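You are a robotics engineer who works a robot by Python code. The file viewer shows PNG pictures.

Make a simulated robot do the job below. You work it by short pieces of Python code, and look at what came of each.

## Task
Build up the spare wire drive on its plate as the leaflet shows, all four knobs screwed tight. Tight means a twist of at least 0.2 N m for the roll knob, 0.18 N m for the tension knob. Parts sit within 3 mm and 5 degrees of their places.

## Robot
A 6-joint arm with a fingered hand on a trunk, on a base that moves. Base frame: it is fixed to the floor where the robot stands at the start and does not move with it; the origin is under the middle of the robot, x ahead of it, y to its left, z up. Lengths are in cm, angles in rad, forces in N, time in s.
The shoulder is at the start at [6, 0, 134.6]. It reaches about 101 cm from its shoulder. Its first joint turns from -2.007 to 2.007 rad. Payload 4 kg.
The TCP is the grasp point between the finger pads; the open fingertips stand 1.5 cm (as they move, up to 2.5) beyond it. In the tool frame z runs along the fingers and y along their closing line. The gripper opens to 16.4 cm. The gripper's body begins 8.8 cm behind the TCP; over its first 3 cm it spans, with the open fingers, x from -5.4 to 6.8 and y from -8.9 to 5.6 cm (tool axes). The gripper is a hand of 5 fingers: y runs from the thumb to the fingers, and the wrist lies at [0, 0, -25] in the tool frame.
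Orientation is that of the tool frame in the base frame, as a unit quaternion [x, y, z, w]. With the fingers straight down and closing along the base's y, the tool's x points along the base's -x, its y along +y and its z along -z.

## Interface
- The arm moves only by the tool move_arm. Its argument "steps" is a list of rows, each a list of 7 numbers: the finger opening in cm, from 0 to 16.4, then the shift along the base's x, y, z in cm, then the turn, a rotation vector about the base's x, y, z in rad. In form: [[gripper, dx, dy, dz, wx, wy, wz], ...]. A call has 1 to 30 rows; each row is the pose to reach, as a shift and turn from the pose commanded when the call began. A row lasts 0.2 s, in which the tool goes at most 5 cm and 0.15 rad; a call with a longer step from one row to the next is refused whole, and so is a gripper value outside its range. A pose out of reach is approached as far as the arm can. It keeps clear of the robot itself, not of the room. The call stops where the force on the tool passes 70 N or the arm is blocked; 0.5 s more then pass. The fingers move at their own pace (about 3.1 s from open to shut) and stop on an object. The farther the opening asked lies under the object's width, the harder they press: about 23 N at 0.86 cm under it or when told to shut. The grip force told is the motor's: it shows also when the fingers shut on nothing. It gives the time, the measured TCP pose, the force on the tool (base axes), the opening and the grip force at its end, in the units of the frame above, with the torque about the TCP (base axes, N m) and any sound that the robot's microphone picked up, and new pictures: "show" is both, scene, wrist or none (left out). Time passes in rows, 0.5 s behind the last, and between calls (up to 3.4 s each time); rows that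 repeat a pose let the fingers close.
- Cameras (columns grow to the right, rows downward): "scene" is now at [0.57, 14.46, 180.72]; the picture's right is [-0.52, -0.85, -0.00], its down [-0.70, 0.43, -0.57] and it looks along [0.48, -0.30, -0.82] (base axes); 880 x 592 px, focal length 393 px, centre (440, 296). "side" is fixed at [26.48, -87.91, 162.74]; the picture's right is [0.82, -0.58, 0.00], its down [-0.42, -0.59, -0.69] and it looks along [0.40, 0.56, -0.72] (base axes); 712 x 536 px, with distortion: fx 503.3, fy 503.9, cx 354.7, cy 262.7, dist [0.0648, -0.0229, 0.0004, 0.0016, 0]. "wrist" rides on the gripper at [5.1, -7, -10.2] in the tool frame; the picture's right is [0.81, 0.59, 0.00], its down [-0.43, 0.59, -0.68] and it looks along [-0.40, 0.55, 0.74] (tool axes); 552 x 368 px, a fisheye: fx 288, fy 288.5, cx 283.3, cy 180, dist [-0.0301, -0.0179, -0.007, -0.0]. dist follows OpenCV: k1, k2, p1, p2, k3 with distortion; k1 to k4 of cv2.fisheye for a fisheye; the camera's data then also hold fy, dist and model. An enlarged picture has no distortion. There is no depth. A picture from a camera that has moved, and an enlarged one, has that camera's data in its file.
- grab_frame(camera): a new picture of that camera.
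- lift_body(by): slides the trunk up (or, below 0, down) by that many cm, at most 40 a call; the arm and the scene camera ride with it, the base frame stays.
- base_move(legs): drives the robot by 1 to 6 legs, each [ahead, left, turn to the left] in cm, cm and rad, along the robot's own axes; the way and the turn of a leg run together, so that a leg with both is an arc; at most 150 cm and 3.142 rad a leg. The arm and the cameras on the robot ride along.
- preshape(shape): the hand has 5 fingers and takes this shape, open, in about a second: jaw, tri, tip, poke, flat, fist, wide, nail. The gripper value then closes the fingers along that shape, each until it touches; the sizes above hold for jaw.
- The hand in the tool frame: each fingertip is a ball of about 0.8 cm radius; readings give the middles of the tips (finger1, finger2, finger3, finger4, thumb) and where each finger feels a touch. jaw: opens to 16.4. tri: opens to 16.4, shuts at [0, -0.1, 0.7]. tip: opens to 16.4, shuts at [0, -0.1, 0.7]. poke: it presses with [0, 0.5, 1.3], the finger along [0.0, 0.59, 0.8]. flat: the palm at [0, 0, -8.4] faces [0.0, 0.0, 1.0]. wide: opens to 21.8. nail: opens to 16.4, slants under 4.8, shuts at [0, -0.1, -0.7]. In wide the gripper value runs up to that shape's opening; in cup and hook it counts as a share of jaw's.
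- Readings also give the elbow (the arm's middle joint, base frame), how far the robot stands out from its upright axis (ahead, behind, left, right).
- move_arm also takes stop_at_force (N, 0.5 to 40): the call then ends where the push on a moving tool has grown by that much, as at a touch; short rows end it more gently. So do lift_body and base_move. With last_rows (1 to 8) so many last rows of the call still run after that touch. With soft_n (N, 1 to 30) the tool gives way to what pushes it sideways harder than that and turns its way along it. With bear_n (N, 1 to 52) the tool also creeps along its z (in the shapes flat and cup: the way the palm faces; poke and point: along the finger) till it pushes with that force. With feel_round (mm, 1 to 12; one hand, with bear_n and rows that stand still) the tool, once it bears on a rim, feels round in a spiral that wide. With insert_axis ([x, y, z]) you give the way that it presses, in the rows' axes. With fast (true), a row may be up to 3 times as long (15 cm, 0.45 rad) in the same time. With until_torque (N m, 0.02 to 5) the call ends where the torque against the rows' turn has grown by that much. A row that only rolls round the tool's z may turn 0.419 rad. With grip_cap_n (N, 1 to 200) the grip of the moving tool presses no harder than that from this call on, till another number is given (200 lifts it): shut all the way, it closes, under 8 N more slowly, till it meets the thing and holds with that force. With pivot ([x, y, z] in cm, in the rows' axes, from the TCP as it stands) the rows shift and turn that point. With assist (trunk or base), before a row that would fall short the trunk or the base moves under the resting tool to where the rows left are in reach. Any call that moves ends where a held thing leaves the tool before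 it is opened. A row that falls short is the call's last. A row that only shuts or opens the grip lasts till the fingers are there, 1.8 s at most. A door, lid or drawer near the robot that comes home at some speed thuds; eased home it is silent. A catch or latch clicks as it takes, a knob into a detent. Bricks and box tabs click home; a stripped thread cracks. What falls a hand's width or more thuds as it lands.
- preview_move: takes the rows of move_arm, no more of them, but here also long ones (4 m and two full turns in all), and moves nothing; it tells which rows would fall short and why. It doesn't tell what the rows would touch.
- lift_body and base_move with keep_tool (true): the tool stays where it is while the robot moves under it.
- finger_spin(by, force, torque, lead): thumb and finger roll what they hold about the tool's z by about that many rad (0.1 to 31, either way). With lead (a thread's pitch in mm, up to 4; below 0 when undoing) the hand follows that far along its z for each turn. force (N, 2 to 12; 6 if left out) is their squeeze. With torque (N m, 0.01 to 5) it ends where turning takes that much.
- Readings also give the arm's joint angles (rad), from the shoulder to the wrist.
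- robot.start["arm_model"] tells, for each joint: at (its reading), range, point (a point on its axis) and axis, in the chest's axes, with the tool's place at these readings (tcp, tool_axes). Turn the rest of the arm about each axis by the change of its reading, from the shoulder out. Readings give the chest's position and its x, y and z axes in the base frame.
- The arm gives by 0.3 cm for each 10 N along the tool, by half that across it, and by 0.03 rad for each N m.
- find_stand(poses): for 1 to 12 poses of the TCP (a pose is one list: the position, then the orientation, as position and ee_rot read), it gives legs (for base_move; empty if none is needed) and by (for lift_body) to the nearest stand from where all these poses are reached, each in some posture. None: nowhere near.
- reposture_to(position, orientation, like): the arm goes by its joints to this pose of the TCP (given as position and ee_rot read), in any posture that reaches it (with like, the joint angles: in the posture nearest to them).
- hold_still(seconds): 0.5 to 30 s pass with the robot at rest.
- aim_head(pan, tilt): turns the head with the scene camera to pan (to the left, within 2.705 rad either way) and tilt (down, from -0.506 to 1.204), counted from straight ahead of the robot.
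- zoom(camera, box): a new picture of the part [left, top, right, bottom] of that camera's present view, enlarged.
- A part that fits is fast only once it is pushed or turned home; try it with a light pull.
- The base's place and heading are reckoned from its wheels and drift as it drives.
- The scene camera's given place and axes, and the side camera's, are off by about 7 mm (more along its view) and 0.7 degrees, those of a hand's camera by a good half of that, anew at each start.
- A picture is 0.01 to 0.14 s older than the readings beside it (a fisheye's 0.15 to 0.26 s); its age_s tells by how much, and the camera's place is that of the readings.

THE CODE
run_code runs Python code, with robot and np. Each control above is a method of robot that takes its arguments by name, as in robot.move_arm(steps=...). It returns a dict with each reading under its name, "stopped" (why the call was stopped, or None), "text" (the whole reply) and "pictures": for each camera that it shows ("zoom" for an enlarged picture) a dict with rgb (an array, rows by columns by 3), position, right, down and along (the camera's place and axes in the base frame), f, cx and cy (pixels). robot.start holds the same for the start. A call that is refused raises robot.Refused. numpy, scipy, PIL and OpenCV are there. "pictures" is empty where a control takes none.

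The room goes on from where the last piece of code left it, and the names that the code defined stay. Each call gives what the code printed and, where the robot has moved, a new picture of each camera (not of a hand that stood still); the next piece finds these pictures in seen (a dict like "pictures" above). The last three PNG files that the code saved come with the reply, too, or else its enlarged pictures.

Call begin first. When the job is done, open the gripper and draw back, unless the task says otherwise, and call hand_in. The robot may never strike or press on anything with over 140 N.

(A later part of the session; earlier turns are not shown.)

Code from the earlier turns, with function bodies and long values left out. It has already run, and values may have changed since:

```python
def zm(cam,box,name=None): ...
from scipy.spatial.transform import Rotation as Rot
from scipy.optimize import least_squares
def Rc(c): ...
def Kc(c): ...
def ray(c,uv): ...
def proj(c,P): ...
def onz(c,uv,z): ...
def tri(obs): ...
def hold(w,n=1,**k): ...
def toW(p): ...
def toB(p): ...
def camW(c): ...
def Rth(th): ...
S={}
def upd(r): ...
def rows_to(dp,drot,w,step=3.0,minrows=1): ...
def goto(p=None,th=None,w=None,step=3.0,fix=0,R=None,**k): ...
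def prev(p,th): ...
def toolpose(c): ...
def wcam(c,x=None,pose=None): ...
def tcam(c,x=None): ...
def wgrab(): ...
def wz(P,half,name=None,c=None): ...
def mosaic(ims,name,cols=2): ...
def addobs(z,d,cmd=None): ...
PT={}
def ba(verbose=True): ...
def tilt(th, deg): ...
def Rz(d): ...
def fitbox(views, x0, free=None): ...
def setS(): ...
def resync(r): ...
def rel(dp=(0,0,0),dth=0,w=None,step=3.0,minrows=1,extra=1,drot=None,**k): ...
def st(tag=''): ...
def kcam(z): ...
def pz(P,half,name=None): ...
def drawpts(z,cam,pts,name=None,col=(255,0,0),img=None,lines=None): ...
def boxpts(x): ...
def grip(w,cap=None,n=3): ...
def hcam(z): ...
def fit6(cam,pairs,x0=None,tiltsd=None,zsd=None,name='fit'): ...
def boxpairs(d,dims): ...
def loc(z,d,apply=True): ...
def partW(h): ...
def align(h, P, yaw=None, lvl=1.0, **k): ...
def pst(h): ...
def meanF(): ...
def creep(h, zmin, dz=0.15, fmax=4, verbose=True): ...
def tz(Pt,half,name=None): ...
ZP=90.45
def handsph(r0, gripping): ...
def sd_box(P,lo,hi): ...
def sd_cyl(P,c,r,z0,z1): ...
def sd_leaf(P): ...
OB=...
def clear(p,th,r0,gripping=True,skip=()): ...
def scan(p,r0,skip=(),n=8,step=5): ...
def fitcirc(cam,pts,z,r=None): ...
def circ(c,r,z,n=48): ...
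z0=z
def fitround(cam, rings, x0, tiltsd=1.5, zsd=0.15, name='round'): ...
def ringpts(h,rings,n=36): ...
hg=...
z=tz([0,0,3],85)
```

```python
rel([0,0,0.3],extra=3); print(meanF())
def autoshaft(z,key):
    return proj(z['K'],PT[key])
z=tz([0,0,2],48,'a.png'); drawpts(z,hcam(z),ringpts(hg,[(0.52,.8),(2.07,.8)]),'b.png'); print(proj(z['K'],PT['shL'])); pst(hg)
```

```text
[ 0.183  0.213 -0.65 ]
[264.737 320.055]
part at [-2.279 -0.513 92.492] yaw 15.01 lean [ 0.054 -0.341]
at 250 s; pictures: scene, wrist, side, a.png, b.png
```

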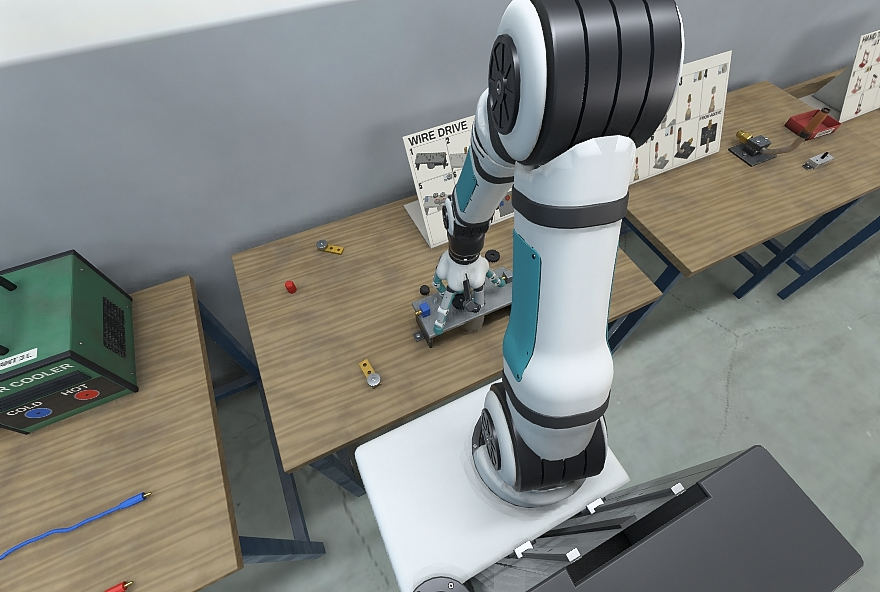

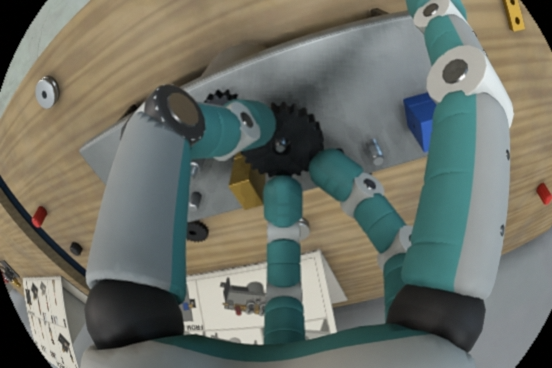

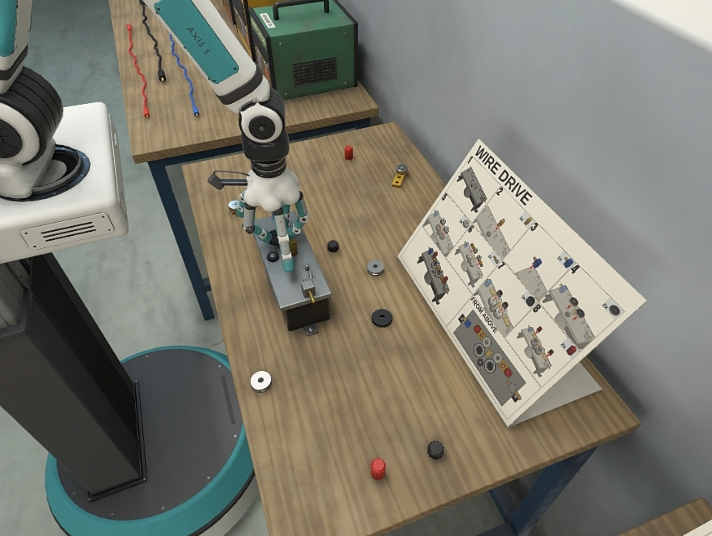

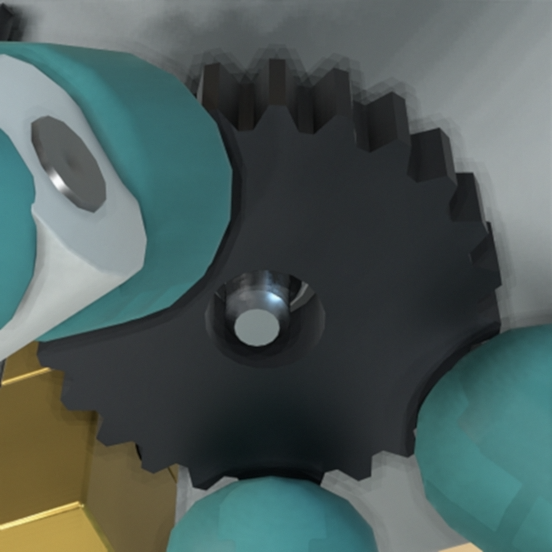

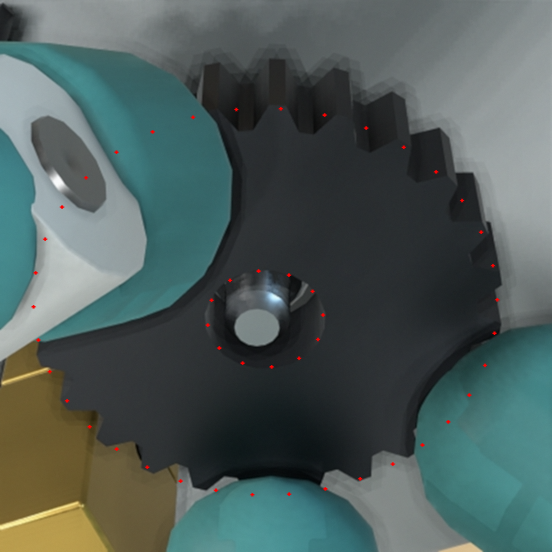

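```python
loc(z,dict(shL=(257,328))); pst(hg)
align(hg,[PT['shL'][0],PT['shL'][1],None],lvl=0); 
creep(hg,91.5,dz=0.15,fmax=2.5); st()
z=tz([0,0,2],48); drawpts(z,z['K'],[PT['shL']],'a.png')
```

```text
loc dp [-0.085 -0.028 -0.041] deg [-0.001  0.005 -0.   ] rms 0.08
part at [-2.364 -0.542 92.451] yaw 15.01 lean [ 0.058 -0.34 ]
z 92.30 meas [-2.25 -0.26 94.53] F [-0.1 -0.  -0.7] T [ 0.03 -0.03  0.  ] w 3.49  
z 92.15 meas [-2.36 -0.28 94.4 ] F [ 0.1  1.1 -0.2] T [ 0.03 -0.02  0.01] w 3.49  
z 92.00 meas [-2.27 -0.38 94.25] F [ 1.6  1.8 -0.1] T [ 0.09 -0.07  0.02] w 3.48  
z 91.85 meas [-2.32 -0.43 94.07] F [ 0.8  1.1 -0.2] T [ 0.03 -0.   -0.01] w 3.48  
z 91.69 meas [-2.2  -0.36 93.91] F [ 0.6  1.2 -0.4] T [ 0.04 -0.02  0.01] w 3.48  
z 91.54 meas [-2.3  -0.3  93.71] F [ 1.   0.9 -0.6] T [ 0.02 -0.06  0.03] w 3.48  
z 91.50 meas [-2.3  -0.3  93.71] F [ 0.9  1.  -0.6] T [ 0.01 -0.02  0.  ] w 3.48  
 p [-2.32 -0.39 93.74] meas [-2.3  -0.3  93.71] th 285.08 tilt [-0.31 -1.04] w 3.48 gf 10.2 F [ 0.5  1.2 -0.7] T [ 0.01 -0.02  0.  ] stop None t 256.8 {'mean force': [0.9, 1.0, -0.6], 'touch': [None, [1.46, 1.28, 1.33], [-1.54, 1.38, 1.38], None, [-0.03, -2.15, 1.26]]}
at 257 s; pictures: scene, wrist, side, a.png
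```

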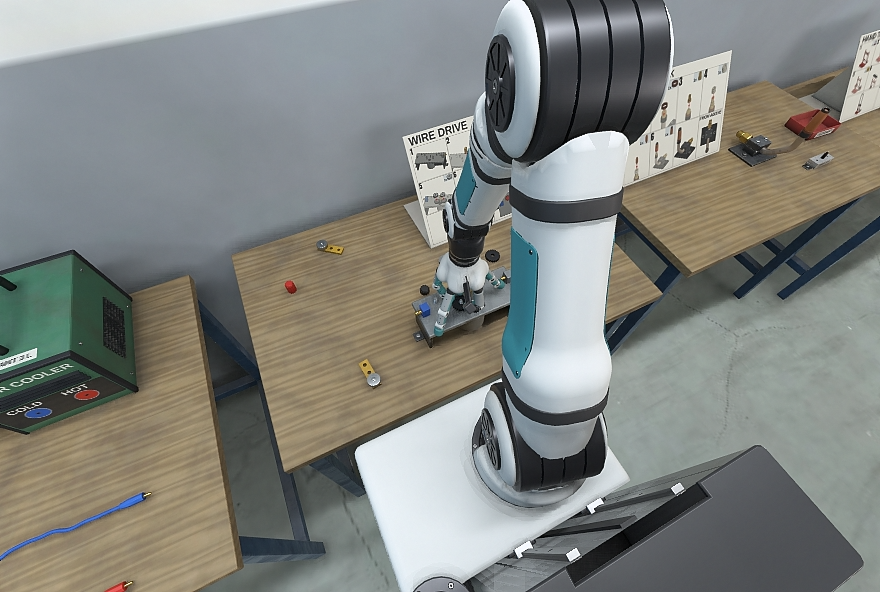

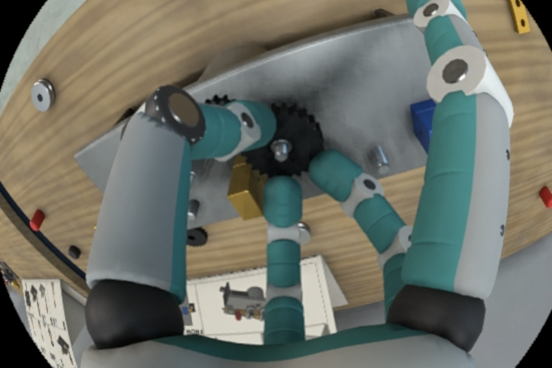

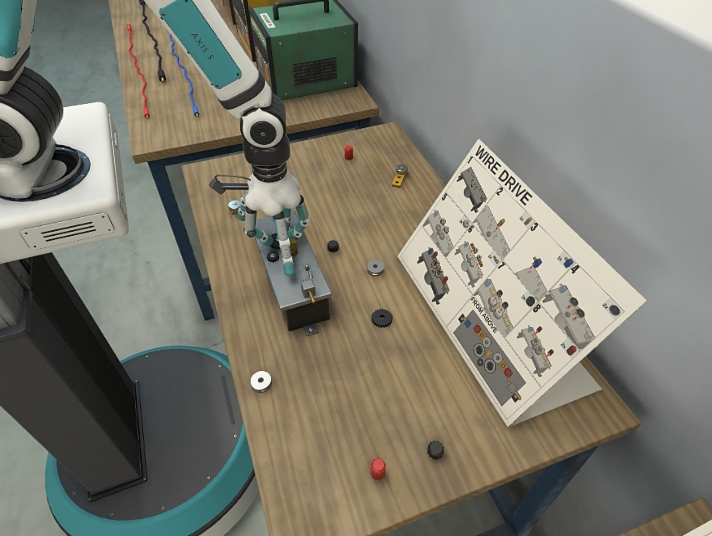

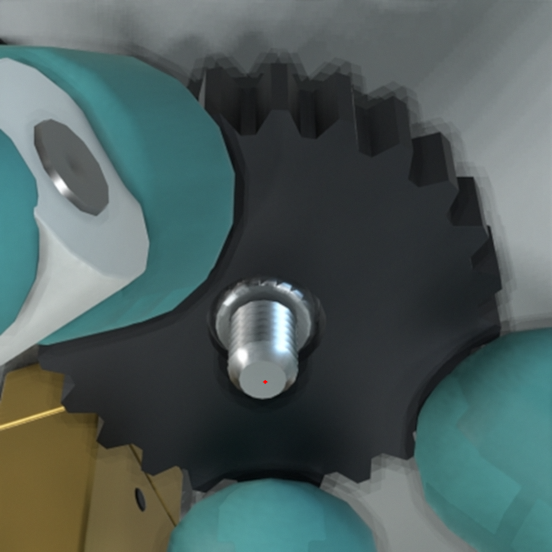

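```python
rel([0.02,0.025,0]);
creep(hg,90.2,dz=0.15,fmax=4); st()
z=tz([0,0,2],85,'a.png'); zm('side',[245,205,335,280],'b.png')
```

```text
z 91.35 meas [-2.17 -0.44 93.6 ] F [ 0.6  1.  -0.6] T [ 0.07 -0.06 -0.02] w 3.48  
z 91.20 meas [-2.27 -0.4  93.51] F [ 0.3  0.9 -0.2] T [ 0.03  0.01 -0.03] w 3.48  
z 91.06 meas [-2.29 -0.4  93.43] F [ 1.3  0.8 -0.3] T [ 0.02 -0.05 -0.02] w 3.48  
z 90.91 meas [-2.3  -0.25 93.09] F [ 1.3  0.7 -0.3] T [ 0.   -0.04  0.03] w 3.48  
z 90.76 meas [-2.32 -0.37 92.98] F [ 0.3  1.1 -0.2] T [ 0.02 -0.01 -0.02] w 3.48  
z 90.60 meas [-2.33 -0.46 92.73] F [ 0.9  0.7 -0.4] T [0.02 0.01 0.  ] w 3.48  
z 90.44 meas [-2.35 -0.35 92.68] F [ 0.1  0.9 -0.3] T [-0.01 -0.01  0.03] w 3.48  
z 90.29 meas [-2.23 -0.31 92.46] F [ 0.4  0.7 -0.2] T [0.08 0.01 0.01] w 3.48  
z 90.20 meas [-2.24 -0.3  92.42] F [0.6 0.7 1.9] T [ 0.07  0.02 -0.02] w 3.48  
 p [-2.29 -0.36 92.44] meas [-2.24 -0.3  92.42] th 285.14 tilt [-0.31 -1.01] w 3.48 gf 9.5 F [0.4 1.  1.8] T [ 0.07  0.02 -0.02] stop None t 265.9 {'mean force': [0.6, 0.7, 1.9], 'touch': [None, [1.49, 1.29, 1.23], [-1.43, 1.32, 1.3], None, [-0.06, -2.12, 1.3]]}
at 266 s; pictures: scene, wrist, side, a.png, b.png
```

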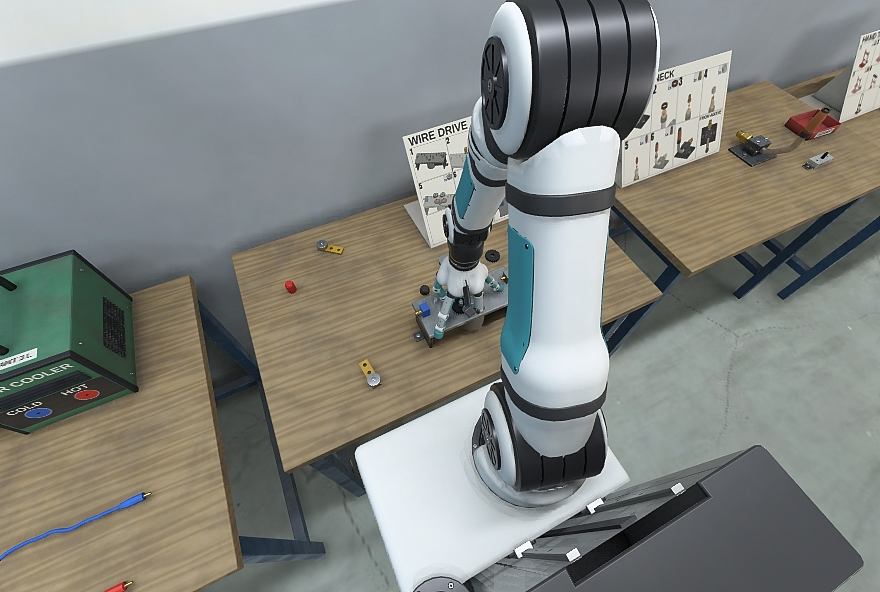

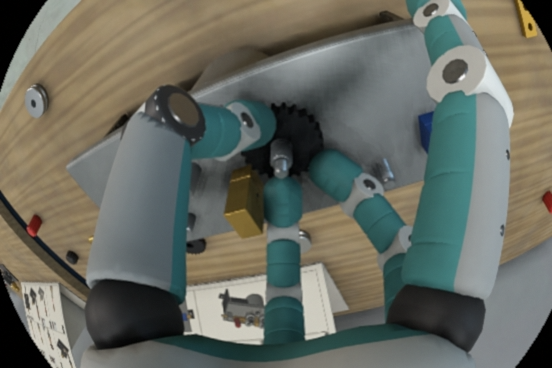

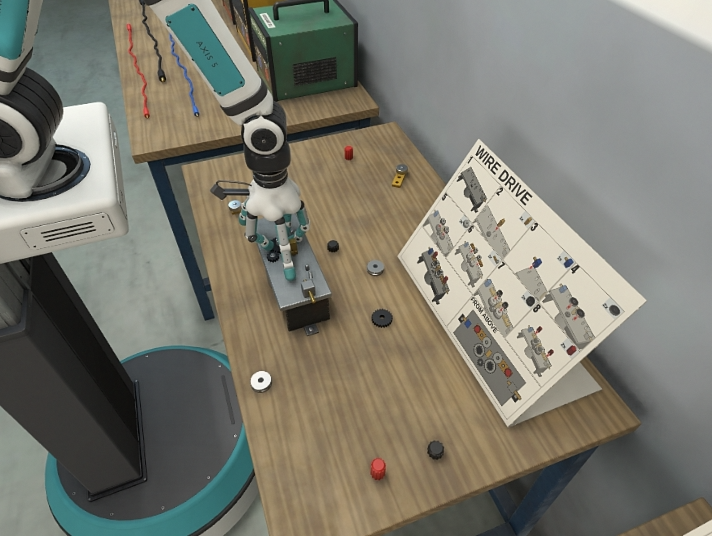

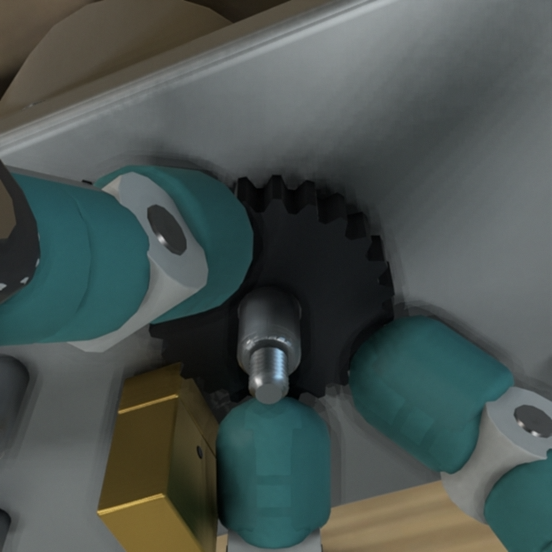

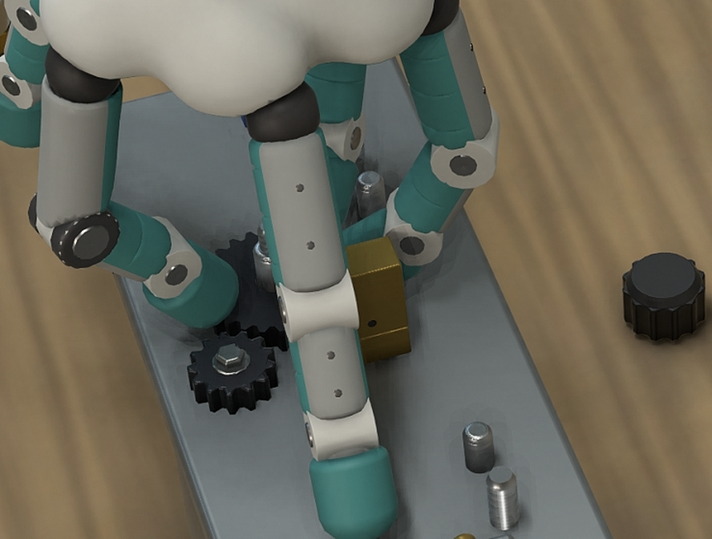

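```python
creep(hg,89.95,dz=0.08,fmax=6)
rel([0,0,0.12],extra=2); print(meanF())
grip(4.5); st()
rel([0,0,3.5],step=0.8); st(); rel([0,0,3],w=5.2)
z=pz([-1.5,-0.8,91.5],65,'a.png'); zm('side',[245,205,335,280],'b.png')
goto([15.8,14.3,100],215); goto([None,None,93]); st()
GZ3=pz([15.8,14.3,82.9],50,'c.png')
```

```text
z 90.12 meas [-2.32 -0.39 92.41] F [0.1 1.1 4.9] T [ 0.07 -0.   -0.02] w 3.49  
z 90.04 meas [-2.32 -0.39 92.41] F [0.1 1.4 4.8] T [ 0.05 -0.02  0.  ] w 3.49  
z 89.96 meas [-2.31 -0.38 92.4 ] F [-0.1  1.   7.2] T [0.05 0.03 0.02] w 3.49  
[-0.209  1.206  4.69 ]
 p [-2.29 -0.36 92.32] meas [-2.31 -0.43 92.44] th 285.14 tilt [-0.31 -1.01] w 4.56 gf 0.1 F [ 0.4 -0.3  0.3] T [ 0.01 -0.02  0.01] stop None t 272.1 {'mean force': [0.1, 0.1, -0.1]}
 p [-2.28 -0.35 95.8 ] meas [-2.24 -0.3  95.65] th 285.12 tilt [-0.31 -1.01] w 4.56 gf 0.0 F [-0.   0.4 -0.8] T [-0.03  0.   -0.01] stop None t 273.7 
 p [15.82 14.33 93.02] meas [15.95 14.28 93.08] th 214.91 tilt [-0.04 -0.06] w 5.31 gf 0.0 F [ 0.1 -0.9 -0.6] T [0.   0.02 0.04] stop None t 279.0
at 280 s; pictures: scene, wrist, side, a.png, b.png, c.png
```

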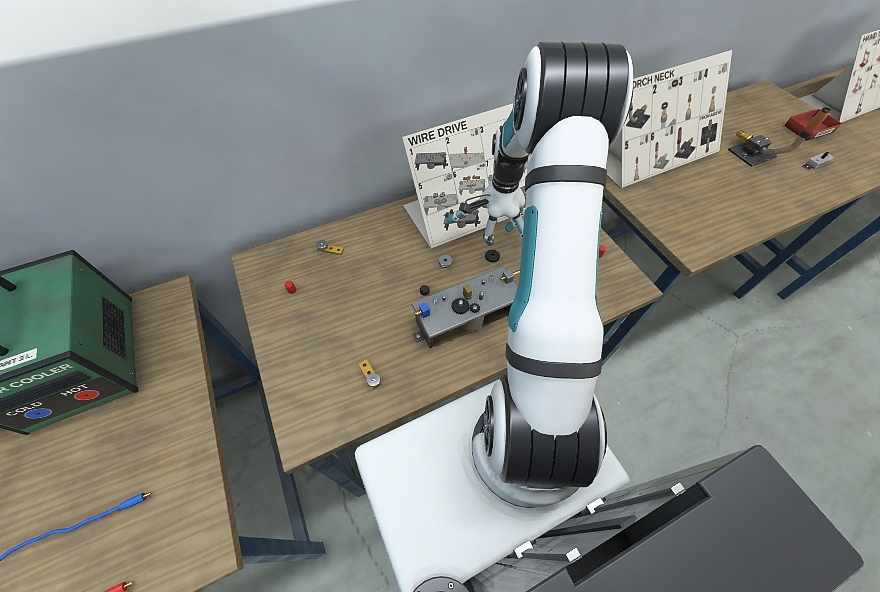

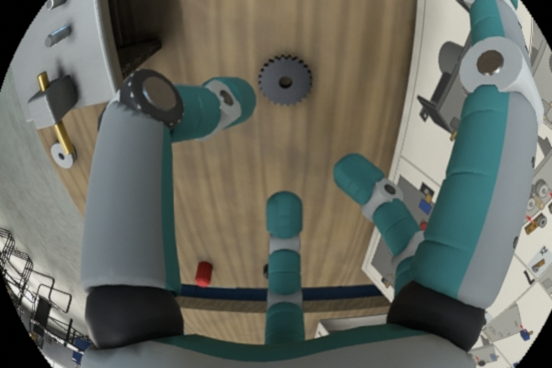

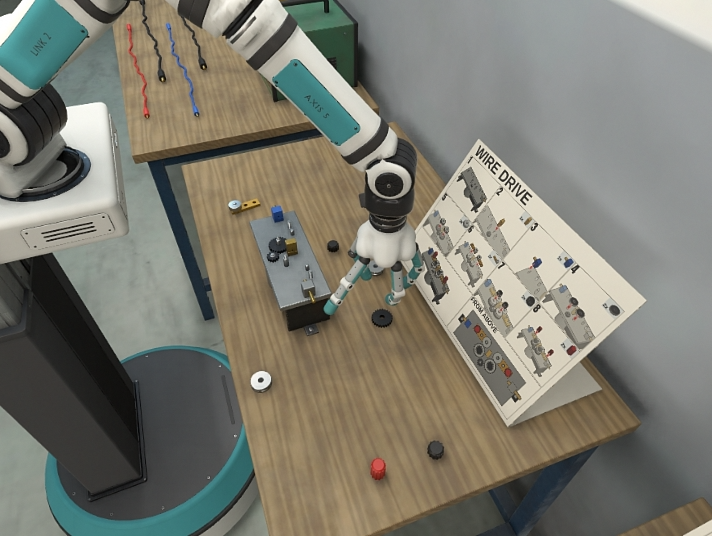

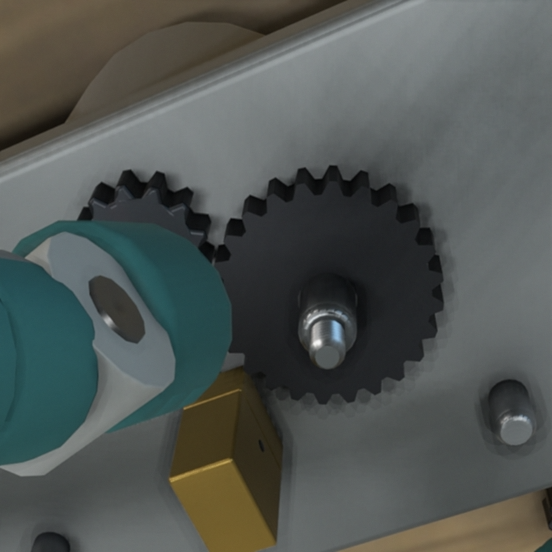

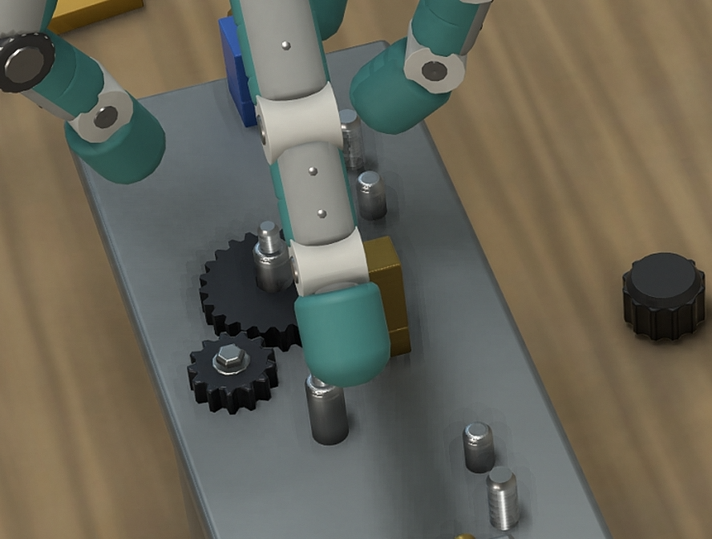

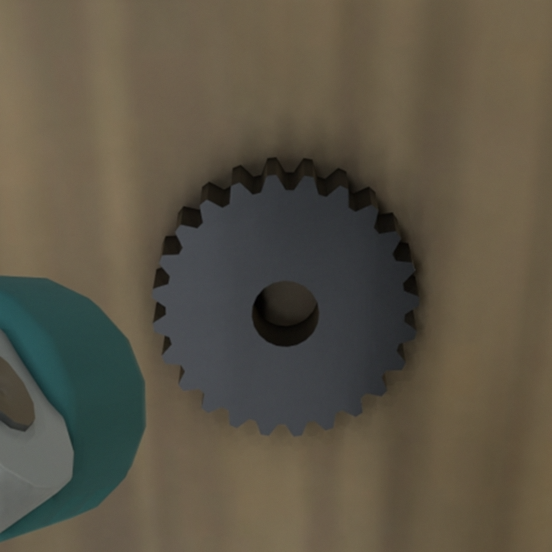

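```python
OB.pop('gearL'); OB['gL']=('c',PT['shL'],2.07,ZP,ZP+0.8)
gc=fitcirc(GZ3['K'],[(252,314),(319,314),(286,281),(285,347)],82.8); print(gc)
goto([gc[0],gc[1],85.8],215,step=2); st()
z=pz([gc[0],gc[1],82.9],70); drawpts(z,z['K'],np.r_[circ(gc,.52,82.8,12),circ(gc,2.07,82.8,24)],'a.png')
```

```text
[16.069 14.446  0.524  0.002]
 p [16.07 14.44 85.79] meas [16.08 14.4  85.77] th 215.04 tilt [-0.02  0.05] w 5.31 gf 0.0 F [ 0.5  0.2 -0.4] T [ 0.01 -0.04  0.04] stop None t 280.9
at 281 s; pictures: scene, wrist, side, a.png
```

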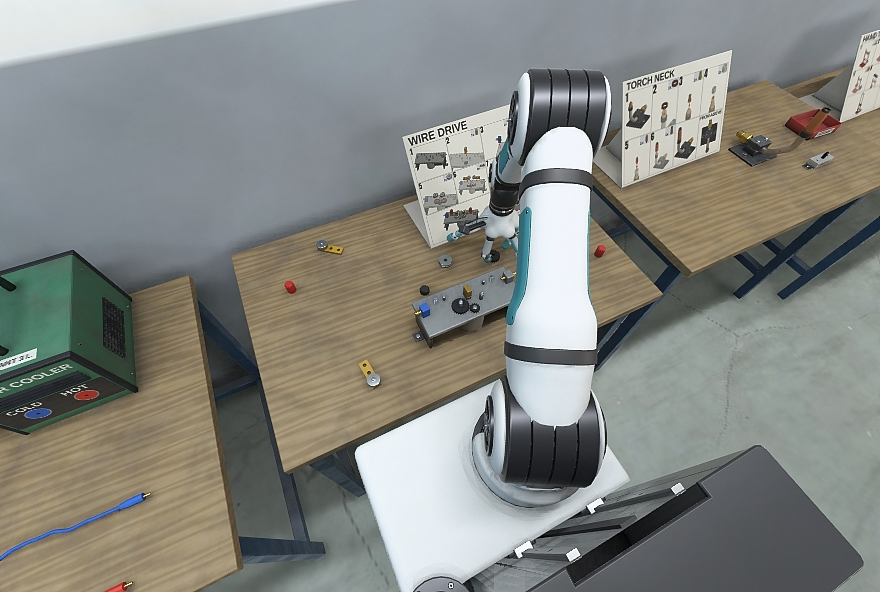

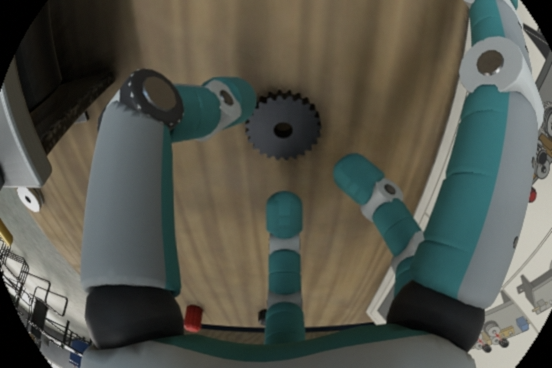

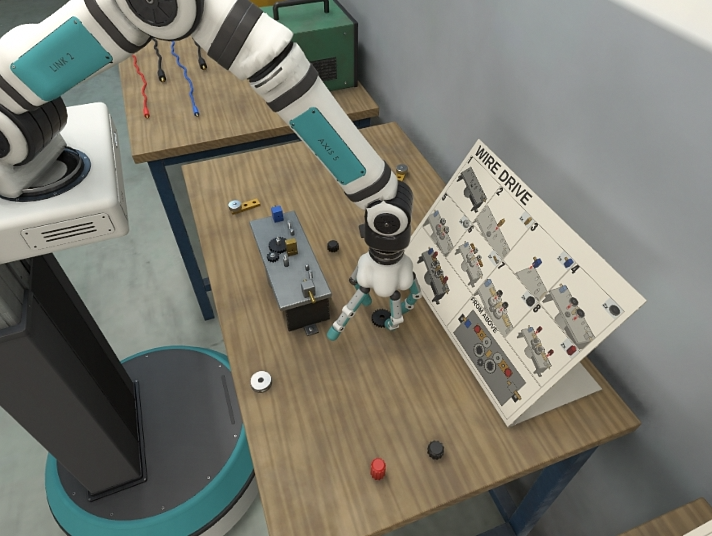

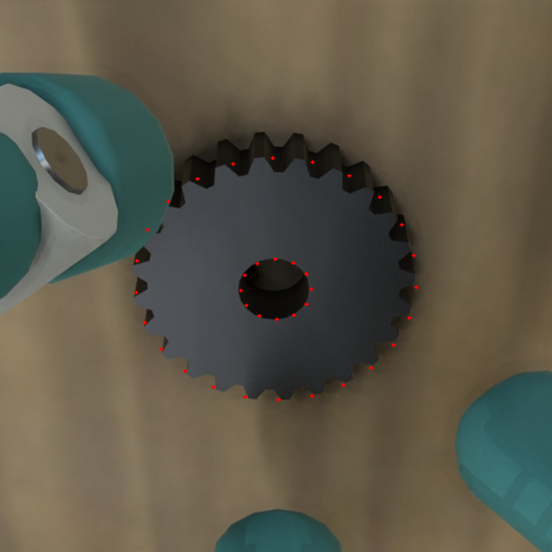

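```python
goto([gc[0],gc[1]-0.02,83.95],215,step=1)
creep(None,83.0,dz=0.12,fmax=2.5); st()
grip(2.6,cap=10,n=6); st(); 
rel([0,0,0.7],step=0.3,extra=3); st()
rel([0,0,1.5],step=0.8); robot.hold_still(seconds=2); rel([0,0,0.5]); st()
z0=tz([0,0,1.7],60,'a.png')
```

```text
z 83.80 meas [16.17 14.45 83.75] F [ 0.1  0.1 -0.1] T [ 0.    0.03 -0.03] w 5.31  
z 83.68 meas [16.17 14.38 83.7 ] F [-0.2  0.2 -0. ] T [ 0.   -0.01 -0.01] w 5.31  
z 83.57 meas [16.21 14.44 83.65] F [-0.2  0.1 -0.3] T [-0.   -0.02 -0.02] w 5.31  
z 83.46 meas [16.08 14.44 83.51] F [0.  0.1 1.6] T [ 0.01 -0.02  0.03] w 5.33  
z 83.34 meas [16.06 14.42 83.54] F [-0.1 -0.3  4.9] T [-0.1  -0.03 -0.03] w 5.02  
 p [16.11 14.43 83.34] meas [16.06 14.42 83.54] th 215.09 tilt [-0.04  0.13] w 5.02 gf 0.1 F [-0.2 -0.9  6.2] T [-0.1  -0.03 -0.03] stop None t 286.9 {'mean force': [-0.1, -0.3, 4.9], 'touch': [None, None, [-2.04, 2.58, 1.67], None, [-0.1, -3.61, 1.59]]}
 p [16.11 14.43 83.34] meas [16.05 14.43 83.48] th 215.09 tilt [-0.04  0.13] w 3.66 gf 10.6 F [-0.7 -0.3  4.8] T [-0.    0.01  0.01] stop None t 288.6 {'mean force': [0.1, -0.9, 5.4], 'touch': [None, [1.29, 1.72, 0.68], [-1.35, 1.74, 0.85], None, [-0.09, -2.02, 0.78]]}
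 p [16.1  14.43 84.04] meas [16.06 14.47 84.06] th 215.09 tilt [-0.04  0.13] w 3.41 gf 9.7 F [ 0.1 -0.4  0.1] T [-0.01 -0.04  0.02] stop None t 289.9 {'mean force': [0.3, -0.3, 1.4], 'touch': [None, [1.41, 1.45, 1.28], [-1.3, 1.51, 1.3], None, [-0.3, -2.01, 1.29]]}
 p [16.09 14.43 86.05] meas [16.1  14.41 86.01] th 215.11 tilt [-0.06  0.15] w 3.41 gf 10.0 F [-0.5 -0.6 -1. ] T [ 0.   -0.01  0.01] stop None t 293.1 {'touch': [None, [1.48, 1.41, 1.29], [-1.35, 1.52, 1.33], None, [-0.2, -1.98, 1.33]]}
at 294 s; pictures: scene, wrist, side, a.png
```

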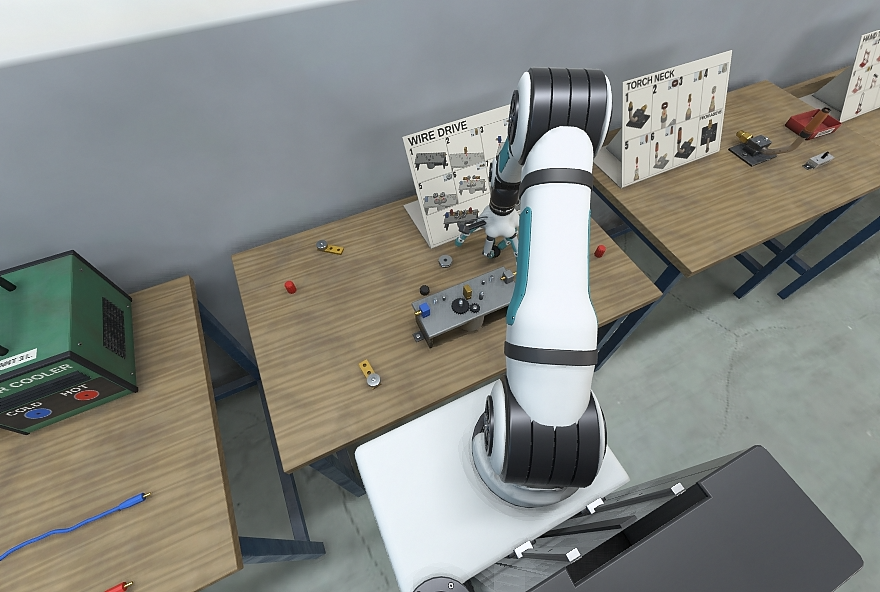

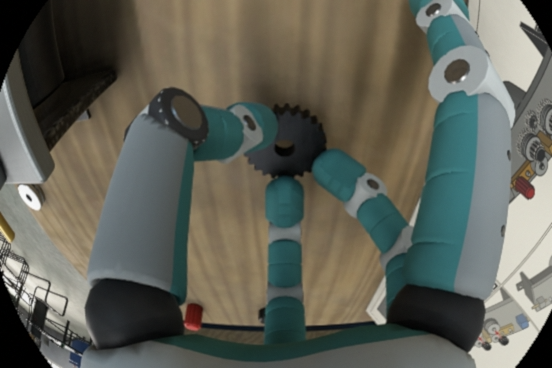

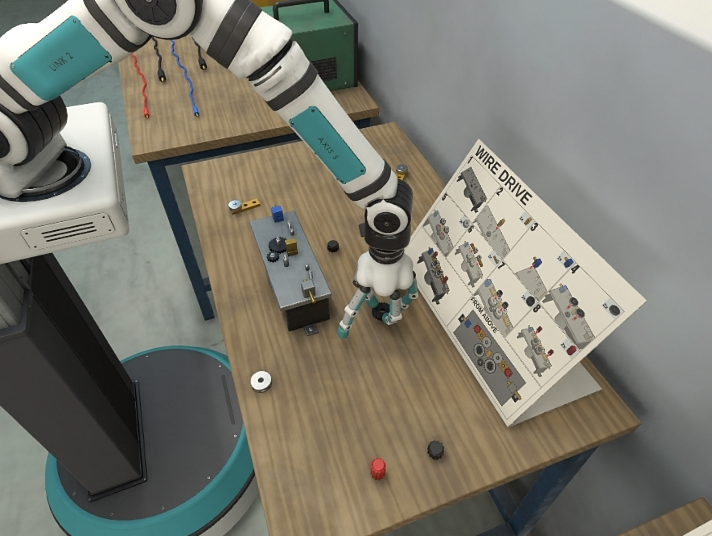

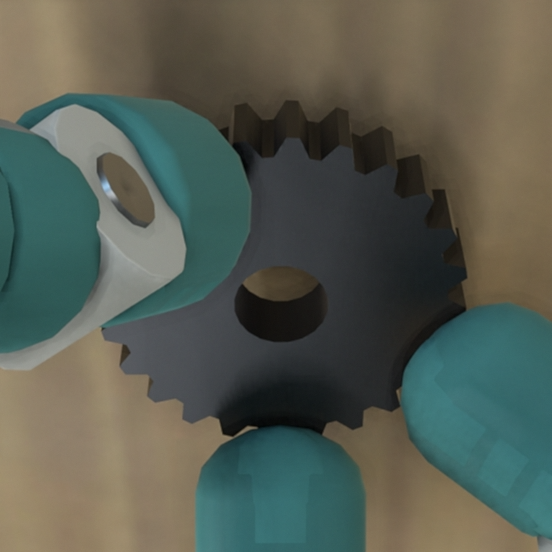

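```python
hg=fitround(hcam(z0),[(0.52,0.8,[(235,304),(327,304),(281,266),(281,342)]),(2.07,0.8,[(293,138),(341,146),(383,168),(420,197),(449,234),(466,273),(121,368),(151,398),(187,420),(227,434),(356,427),(395,408)]),(2.07,0,[(291,100),(339,108),(383,128)]),(0.52,0,[(281,301)])],[0,0,-2.15,0,0,0],tiltsd=1.0,zsd=0.06)
OB.pop('gearR'); scan([*PT['shR'][:2],92.4],2.7,['body'],n=4,step=3)
goto([None,None,99],step=1.5); goto([PT['shR'][0],PT['shR'][1],99],255,step=1.5); st()
align(hg,[PT['shR'][0],PT['shR'][1],94.2],lvl=0.7,step=1); pst(hg); st()
z=tz([0,0,3],85); drawpts(z,hcam(z),ringpts(hg,[(0.52,.8),(2.07,.8)]),'a.png'); 
print({k:proj(z['K'],v).round().astype(int).tolist() for k,v in PT.items()})
```

```text
round [-0.074 -0.016 -2.073  0.332  0.53 ] sd [0.016 0.022 0.033 0.386 0.399] res [-0.22  0.16  0.02  0.1   0.12  0.15 -0.3  -0.39 -0.21  0.28  0.11  0.05  0.01 -0.03 -0.09 -0.04  0.17  0.2   0.1   0.11]
   108 [(0.03, 'pinion'), (0.2, 'mid')]
   252 [(0.03, 'pinion'), (0.2, 'mid')]
   111 [(0.01, 'mid'), (0.14, 'pinion')]
   255 [(0.01, 'mid'), (0.14, 'pinion')]
 p [ 3.13 -0.54 98.97] meas [ 3.07 -0.56 98.91] th 254.93 tilt [ 0.13 -0.08] w 3.41 gf 10.8 F [-0.4 -0.  -0.5] T [-0.    0.01 -0.02] stop None t 299.3 {'touch': [None, [1.52, 1.42, 1.24], [-1.39, 1.29, 1.27], None, [-0.21, -2.05, 1.29]]}
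part at [ 3.177 -0.578 94.167] yaw -15.13 lean [ 0.092 -0.119]
 p [ 3.24 -0.57 96.24] meas [ 3.28 -0.72 96.14] th 254.87 tilt [ 0.33 -0.34] w 3.41 gf 10.3 F [-0.1  0.1 -2.1] T [-0.03  0.    0.03] stop None t 300.3 {'touch': [None, [1.48, 1.46, 1.34], [-1.43, 1.33, 1.34], None, [-0.2, -2.02, 1.28]]}
{'hex': [293, 78], 'mB': [463, 217], 'mF': [427, 187], 'shL': [509, 58], 'shR': [281, 297], 'bB': [1097, -385], 'bF': [1067, -458], 'pvL': [746, 42], 'pvR': [328, 413], 'stL': [899, -69], 'stR': [268, 480]}
at 301 s; pictures: scene, wrist, side, a.png
```

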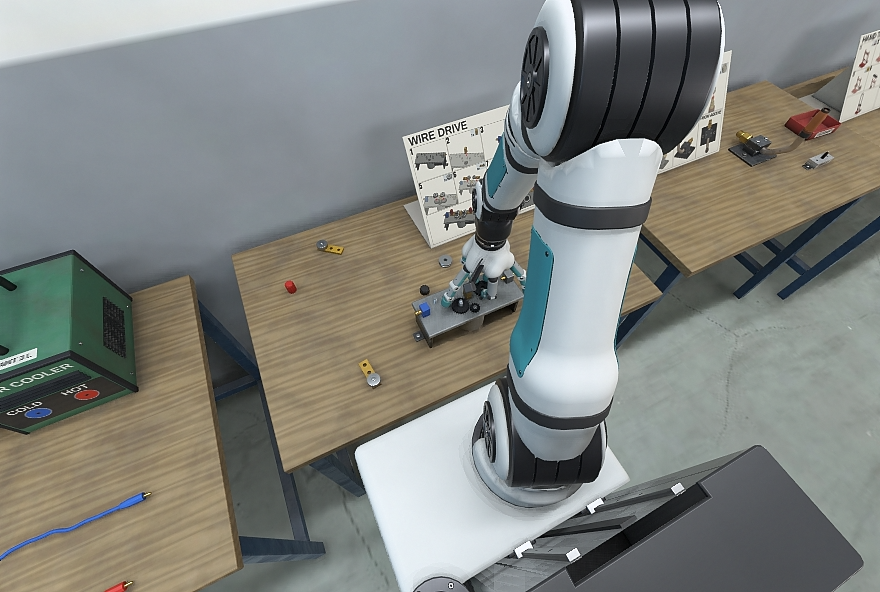

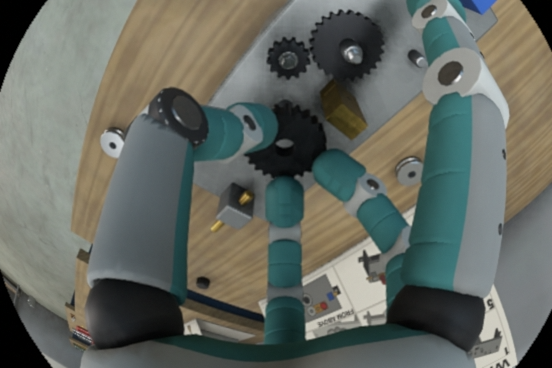

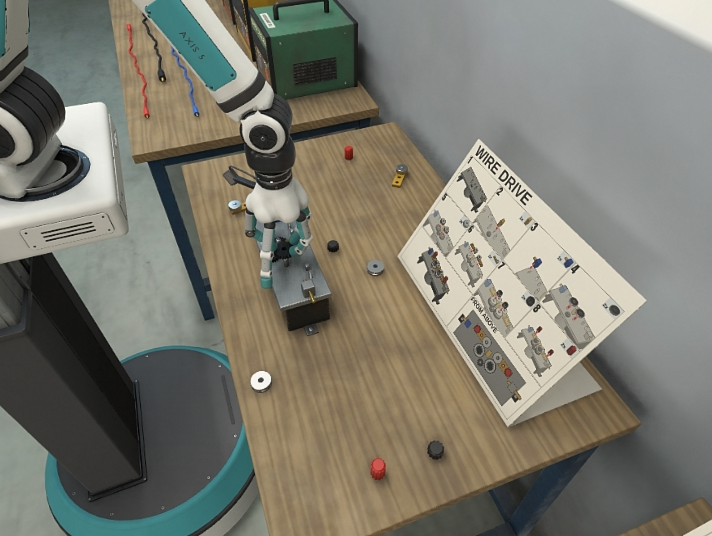

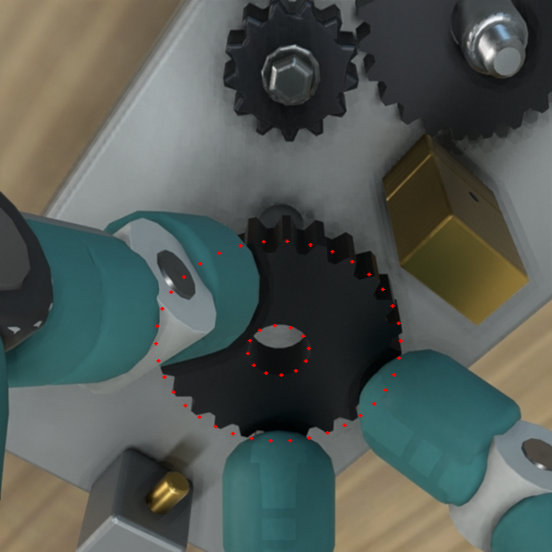

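```python
loc(z,dict(hex=(290,82),shL=(507,62))); pst(hg)
align(hg,[PT['shR'][0],PT['shR'][1],93.5],lvl=0,step=0.7); pst(hg)
creep(hg,92.6,dz=0.3,fmax=2.5)
z=tz([0,0,2],48); drawpts(z,hcam(z),ringpts(hg,[(0.52,.8),(2.07,.8)]),'a.png'); print(proj(z['K'],PT['shR'])); pst(hg)
```

```text
loc dp [-0.061  0.003 -0.05 ] deg [0.009 0.002 0.008] rms 0.26
part at [ 3.116 -0.575 94.117] yaw -15.12 lean [ 0.094 -0.128]
part at [ 3.169 -0.526 93.496] yaw -15.13 lean [ 0.094 -0.129]
z 93.20 meas [ 3.19 -0.56 95.29] F [-0.  -0.1 -0.7] T [ 0.02 -0.    0.  ] w 3.41  
z 92.91 meas [ 3.38 -0.51 95.13] F [-0.2  0.1 -0.9] T [0.   0.03 0.03] w 3.41  
z 92.61 meas [ 3.34 -0.31 94.75] F [-0.  -0.1 -0.9] T [-0.02 -0.01  0.01] w 3.41  
z 92.60 meas [ 3.34 -0.31 94.76] F [-0.3  0.  -0.3] T [ 0.03 -0.    0.  ] w 3.41  
[280.137 315.863]
part at [ 3.181 -0.514 92.6  ] yaw -15.15 lean [ 0.091 -0.134]
at 305 s; pictures: scene, wrist, side, a.png
```

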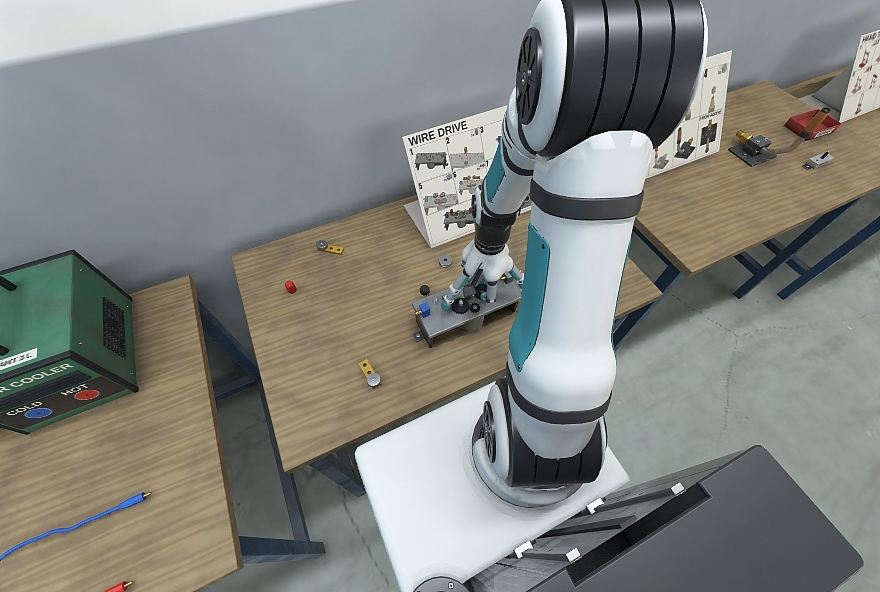

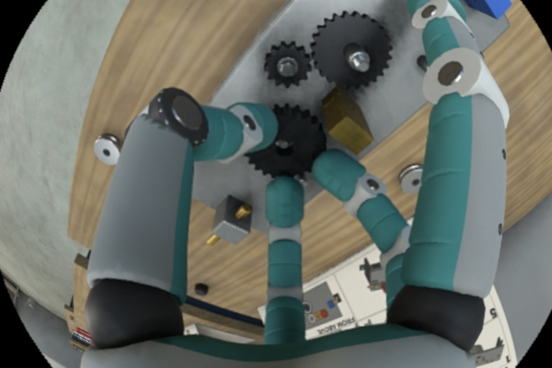

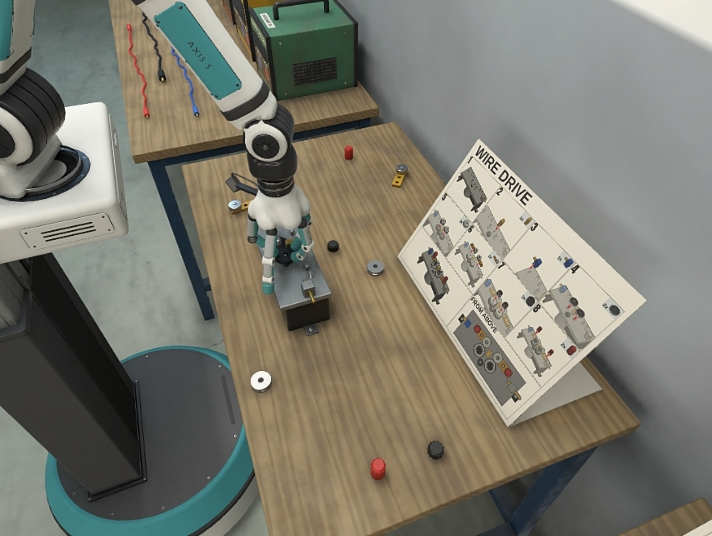

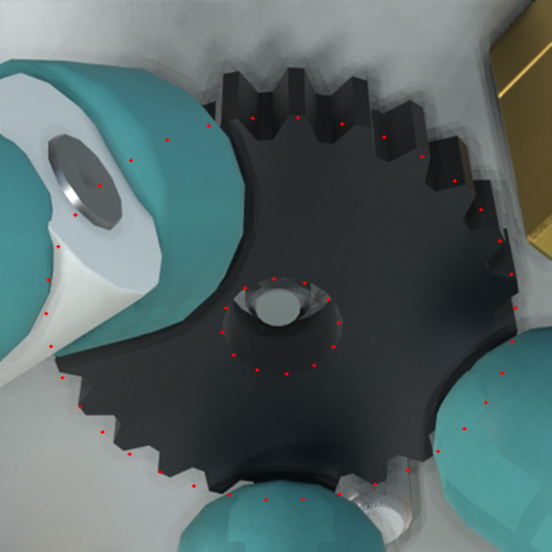

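```python
loc(z,dict(shR=(278,307))); pst(hg)
align(hg,[PT['shR'][0],PT['shR'][1],None],lvl=0); 
creep(hg,90.1,dz=0.15,fmax=2.5); st()
z=tz([0,0,2],60); drawpts(z,z['K'],[PT['shR']],'a.png')
```

```text
loc dp [0.037 0.055 0.045] deg [ 0.003 -0.002 -0.   ] rms 0.06
part at [ 3.219 -0.46  92.645] yaw -15.15 lean [ 0.089 -0.137]
z 92.50 meas [ 3.25 -0.51 94.55] F [ 0.1 -0.2 -0.7] T [-0.01 -0.    0.02] w 3.41  
z 92.35 meas [ 3.19 -0.52 94.41] F [-0.  -0.3 -0.2] T [ 0.02 -0.01  0.  ] w 3.41  
z 92.20 meas [ 3.19 -0.54 94.25] F [ 0.9  0.4 -0. ] T [ 0.   -0.05 -0.01] w 3.41  
z 92.05 meas [ 3.23 -0.57 94.26] F [ 1.1  0.1 -0.2] T [ 0.   -0.01  0.05] w 3.42  
z 91.91 meas [ 3.38 -0.56 94.13] F [ 0.1  0.6 -0.5] T [-0.   -0.02  0.02] w 3.41  
z 91.77 meas [ 3.1  -0.52 93.92] F [ 0.6  0.7 -0.4] T [ 0.04 -0.01  0.  ] w 3.41  
z 91.62 meas [ 3.19 -0.57 93.69] F [0.8 0.4 0. ] T [ 0.02 -0.03 -0.04] w 3.41  
z 91.46 meas [ 3.25 -0.48 93.5 ] F [ 0.2  0.3 -0.9] T [ 0.04  0.01 -0.02] w 3.41  
z 91.31 meas [ 3.11 -0.62 93.41] F [ 1.1  0.4 -0.7] T [-0.01 -0.01 -0.03] w 3.41  
z 91.17 meas [ 3.18 -0.53 93.32] F [ 0.9  0.8 -0.4] T [-0.   -0.03 -0.01] w 3.41  
z 91.04 meas [ 3.15 -0.53 93.25] F [ 0.5 -0.8 -0.5] T [-0.03 -0.02  0.  ] w 3.41  
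z 90.89 meas [ 3.33 -0.51 93.04] F [ 0.  -0.  -0.6] T [-0.02  0.03 -0.01] w 3.41  
z 90.75 meas [ 3.16 -0.54 92.92] F [-0.3 -0.8 -0.5] T [ 0.02 -0.06 -0.03] w 3.41  
z 90.61 meas [ 3.3  -0.55 92.74] F [-0.1  0.1 -0.6] T [0.   0.   0.01] w 3.41  
z 90.46 meas [ 3.19 -0.58 92.52] F [-0.2 -0.   0.5] T [ 0.04 -0.01 -0.01] w 3.41  
z 90.31 meas [ 3.19 -0.59 92.5 ] F [-0.9  0.7  4.6] T [ 0.05 -0.01 -0.03] w 3.4  
 p [ 3.22 -0.54 92.38] meas [ 3.19 -0.59 92.5 ] th 254.78 tilt [ 0.37 -0.28] w 3.4 gf 10.3 F [-0.7  1.2  4.3] T [ 0.05 -0.01 -0.03] stop None t 320.9 {'mean force': [-0.9, 0.7, 4.6], 'touch': [None, [1.36, 1.56, 1.31], [-1.34, 1.49, 1.27], None, [0.14, -1.98, 1.29]]}
at 321 s; pictures: scene, wrist, side, a.png
```

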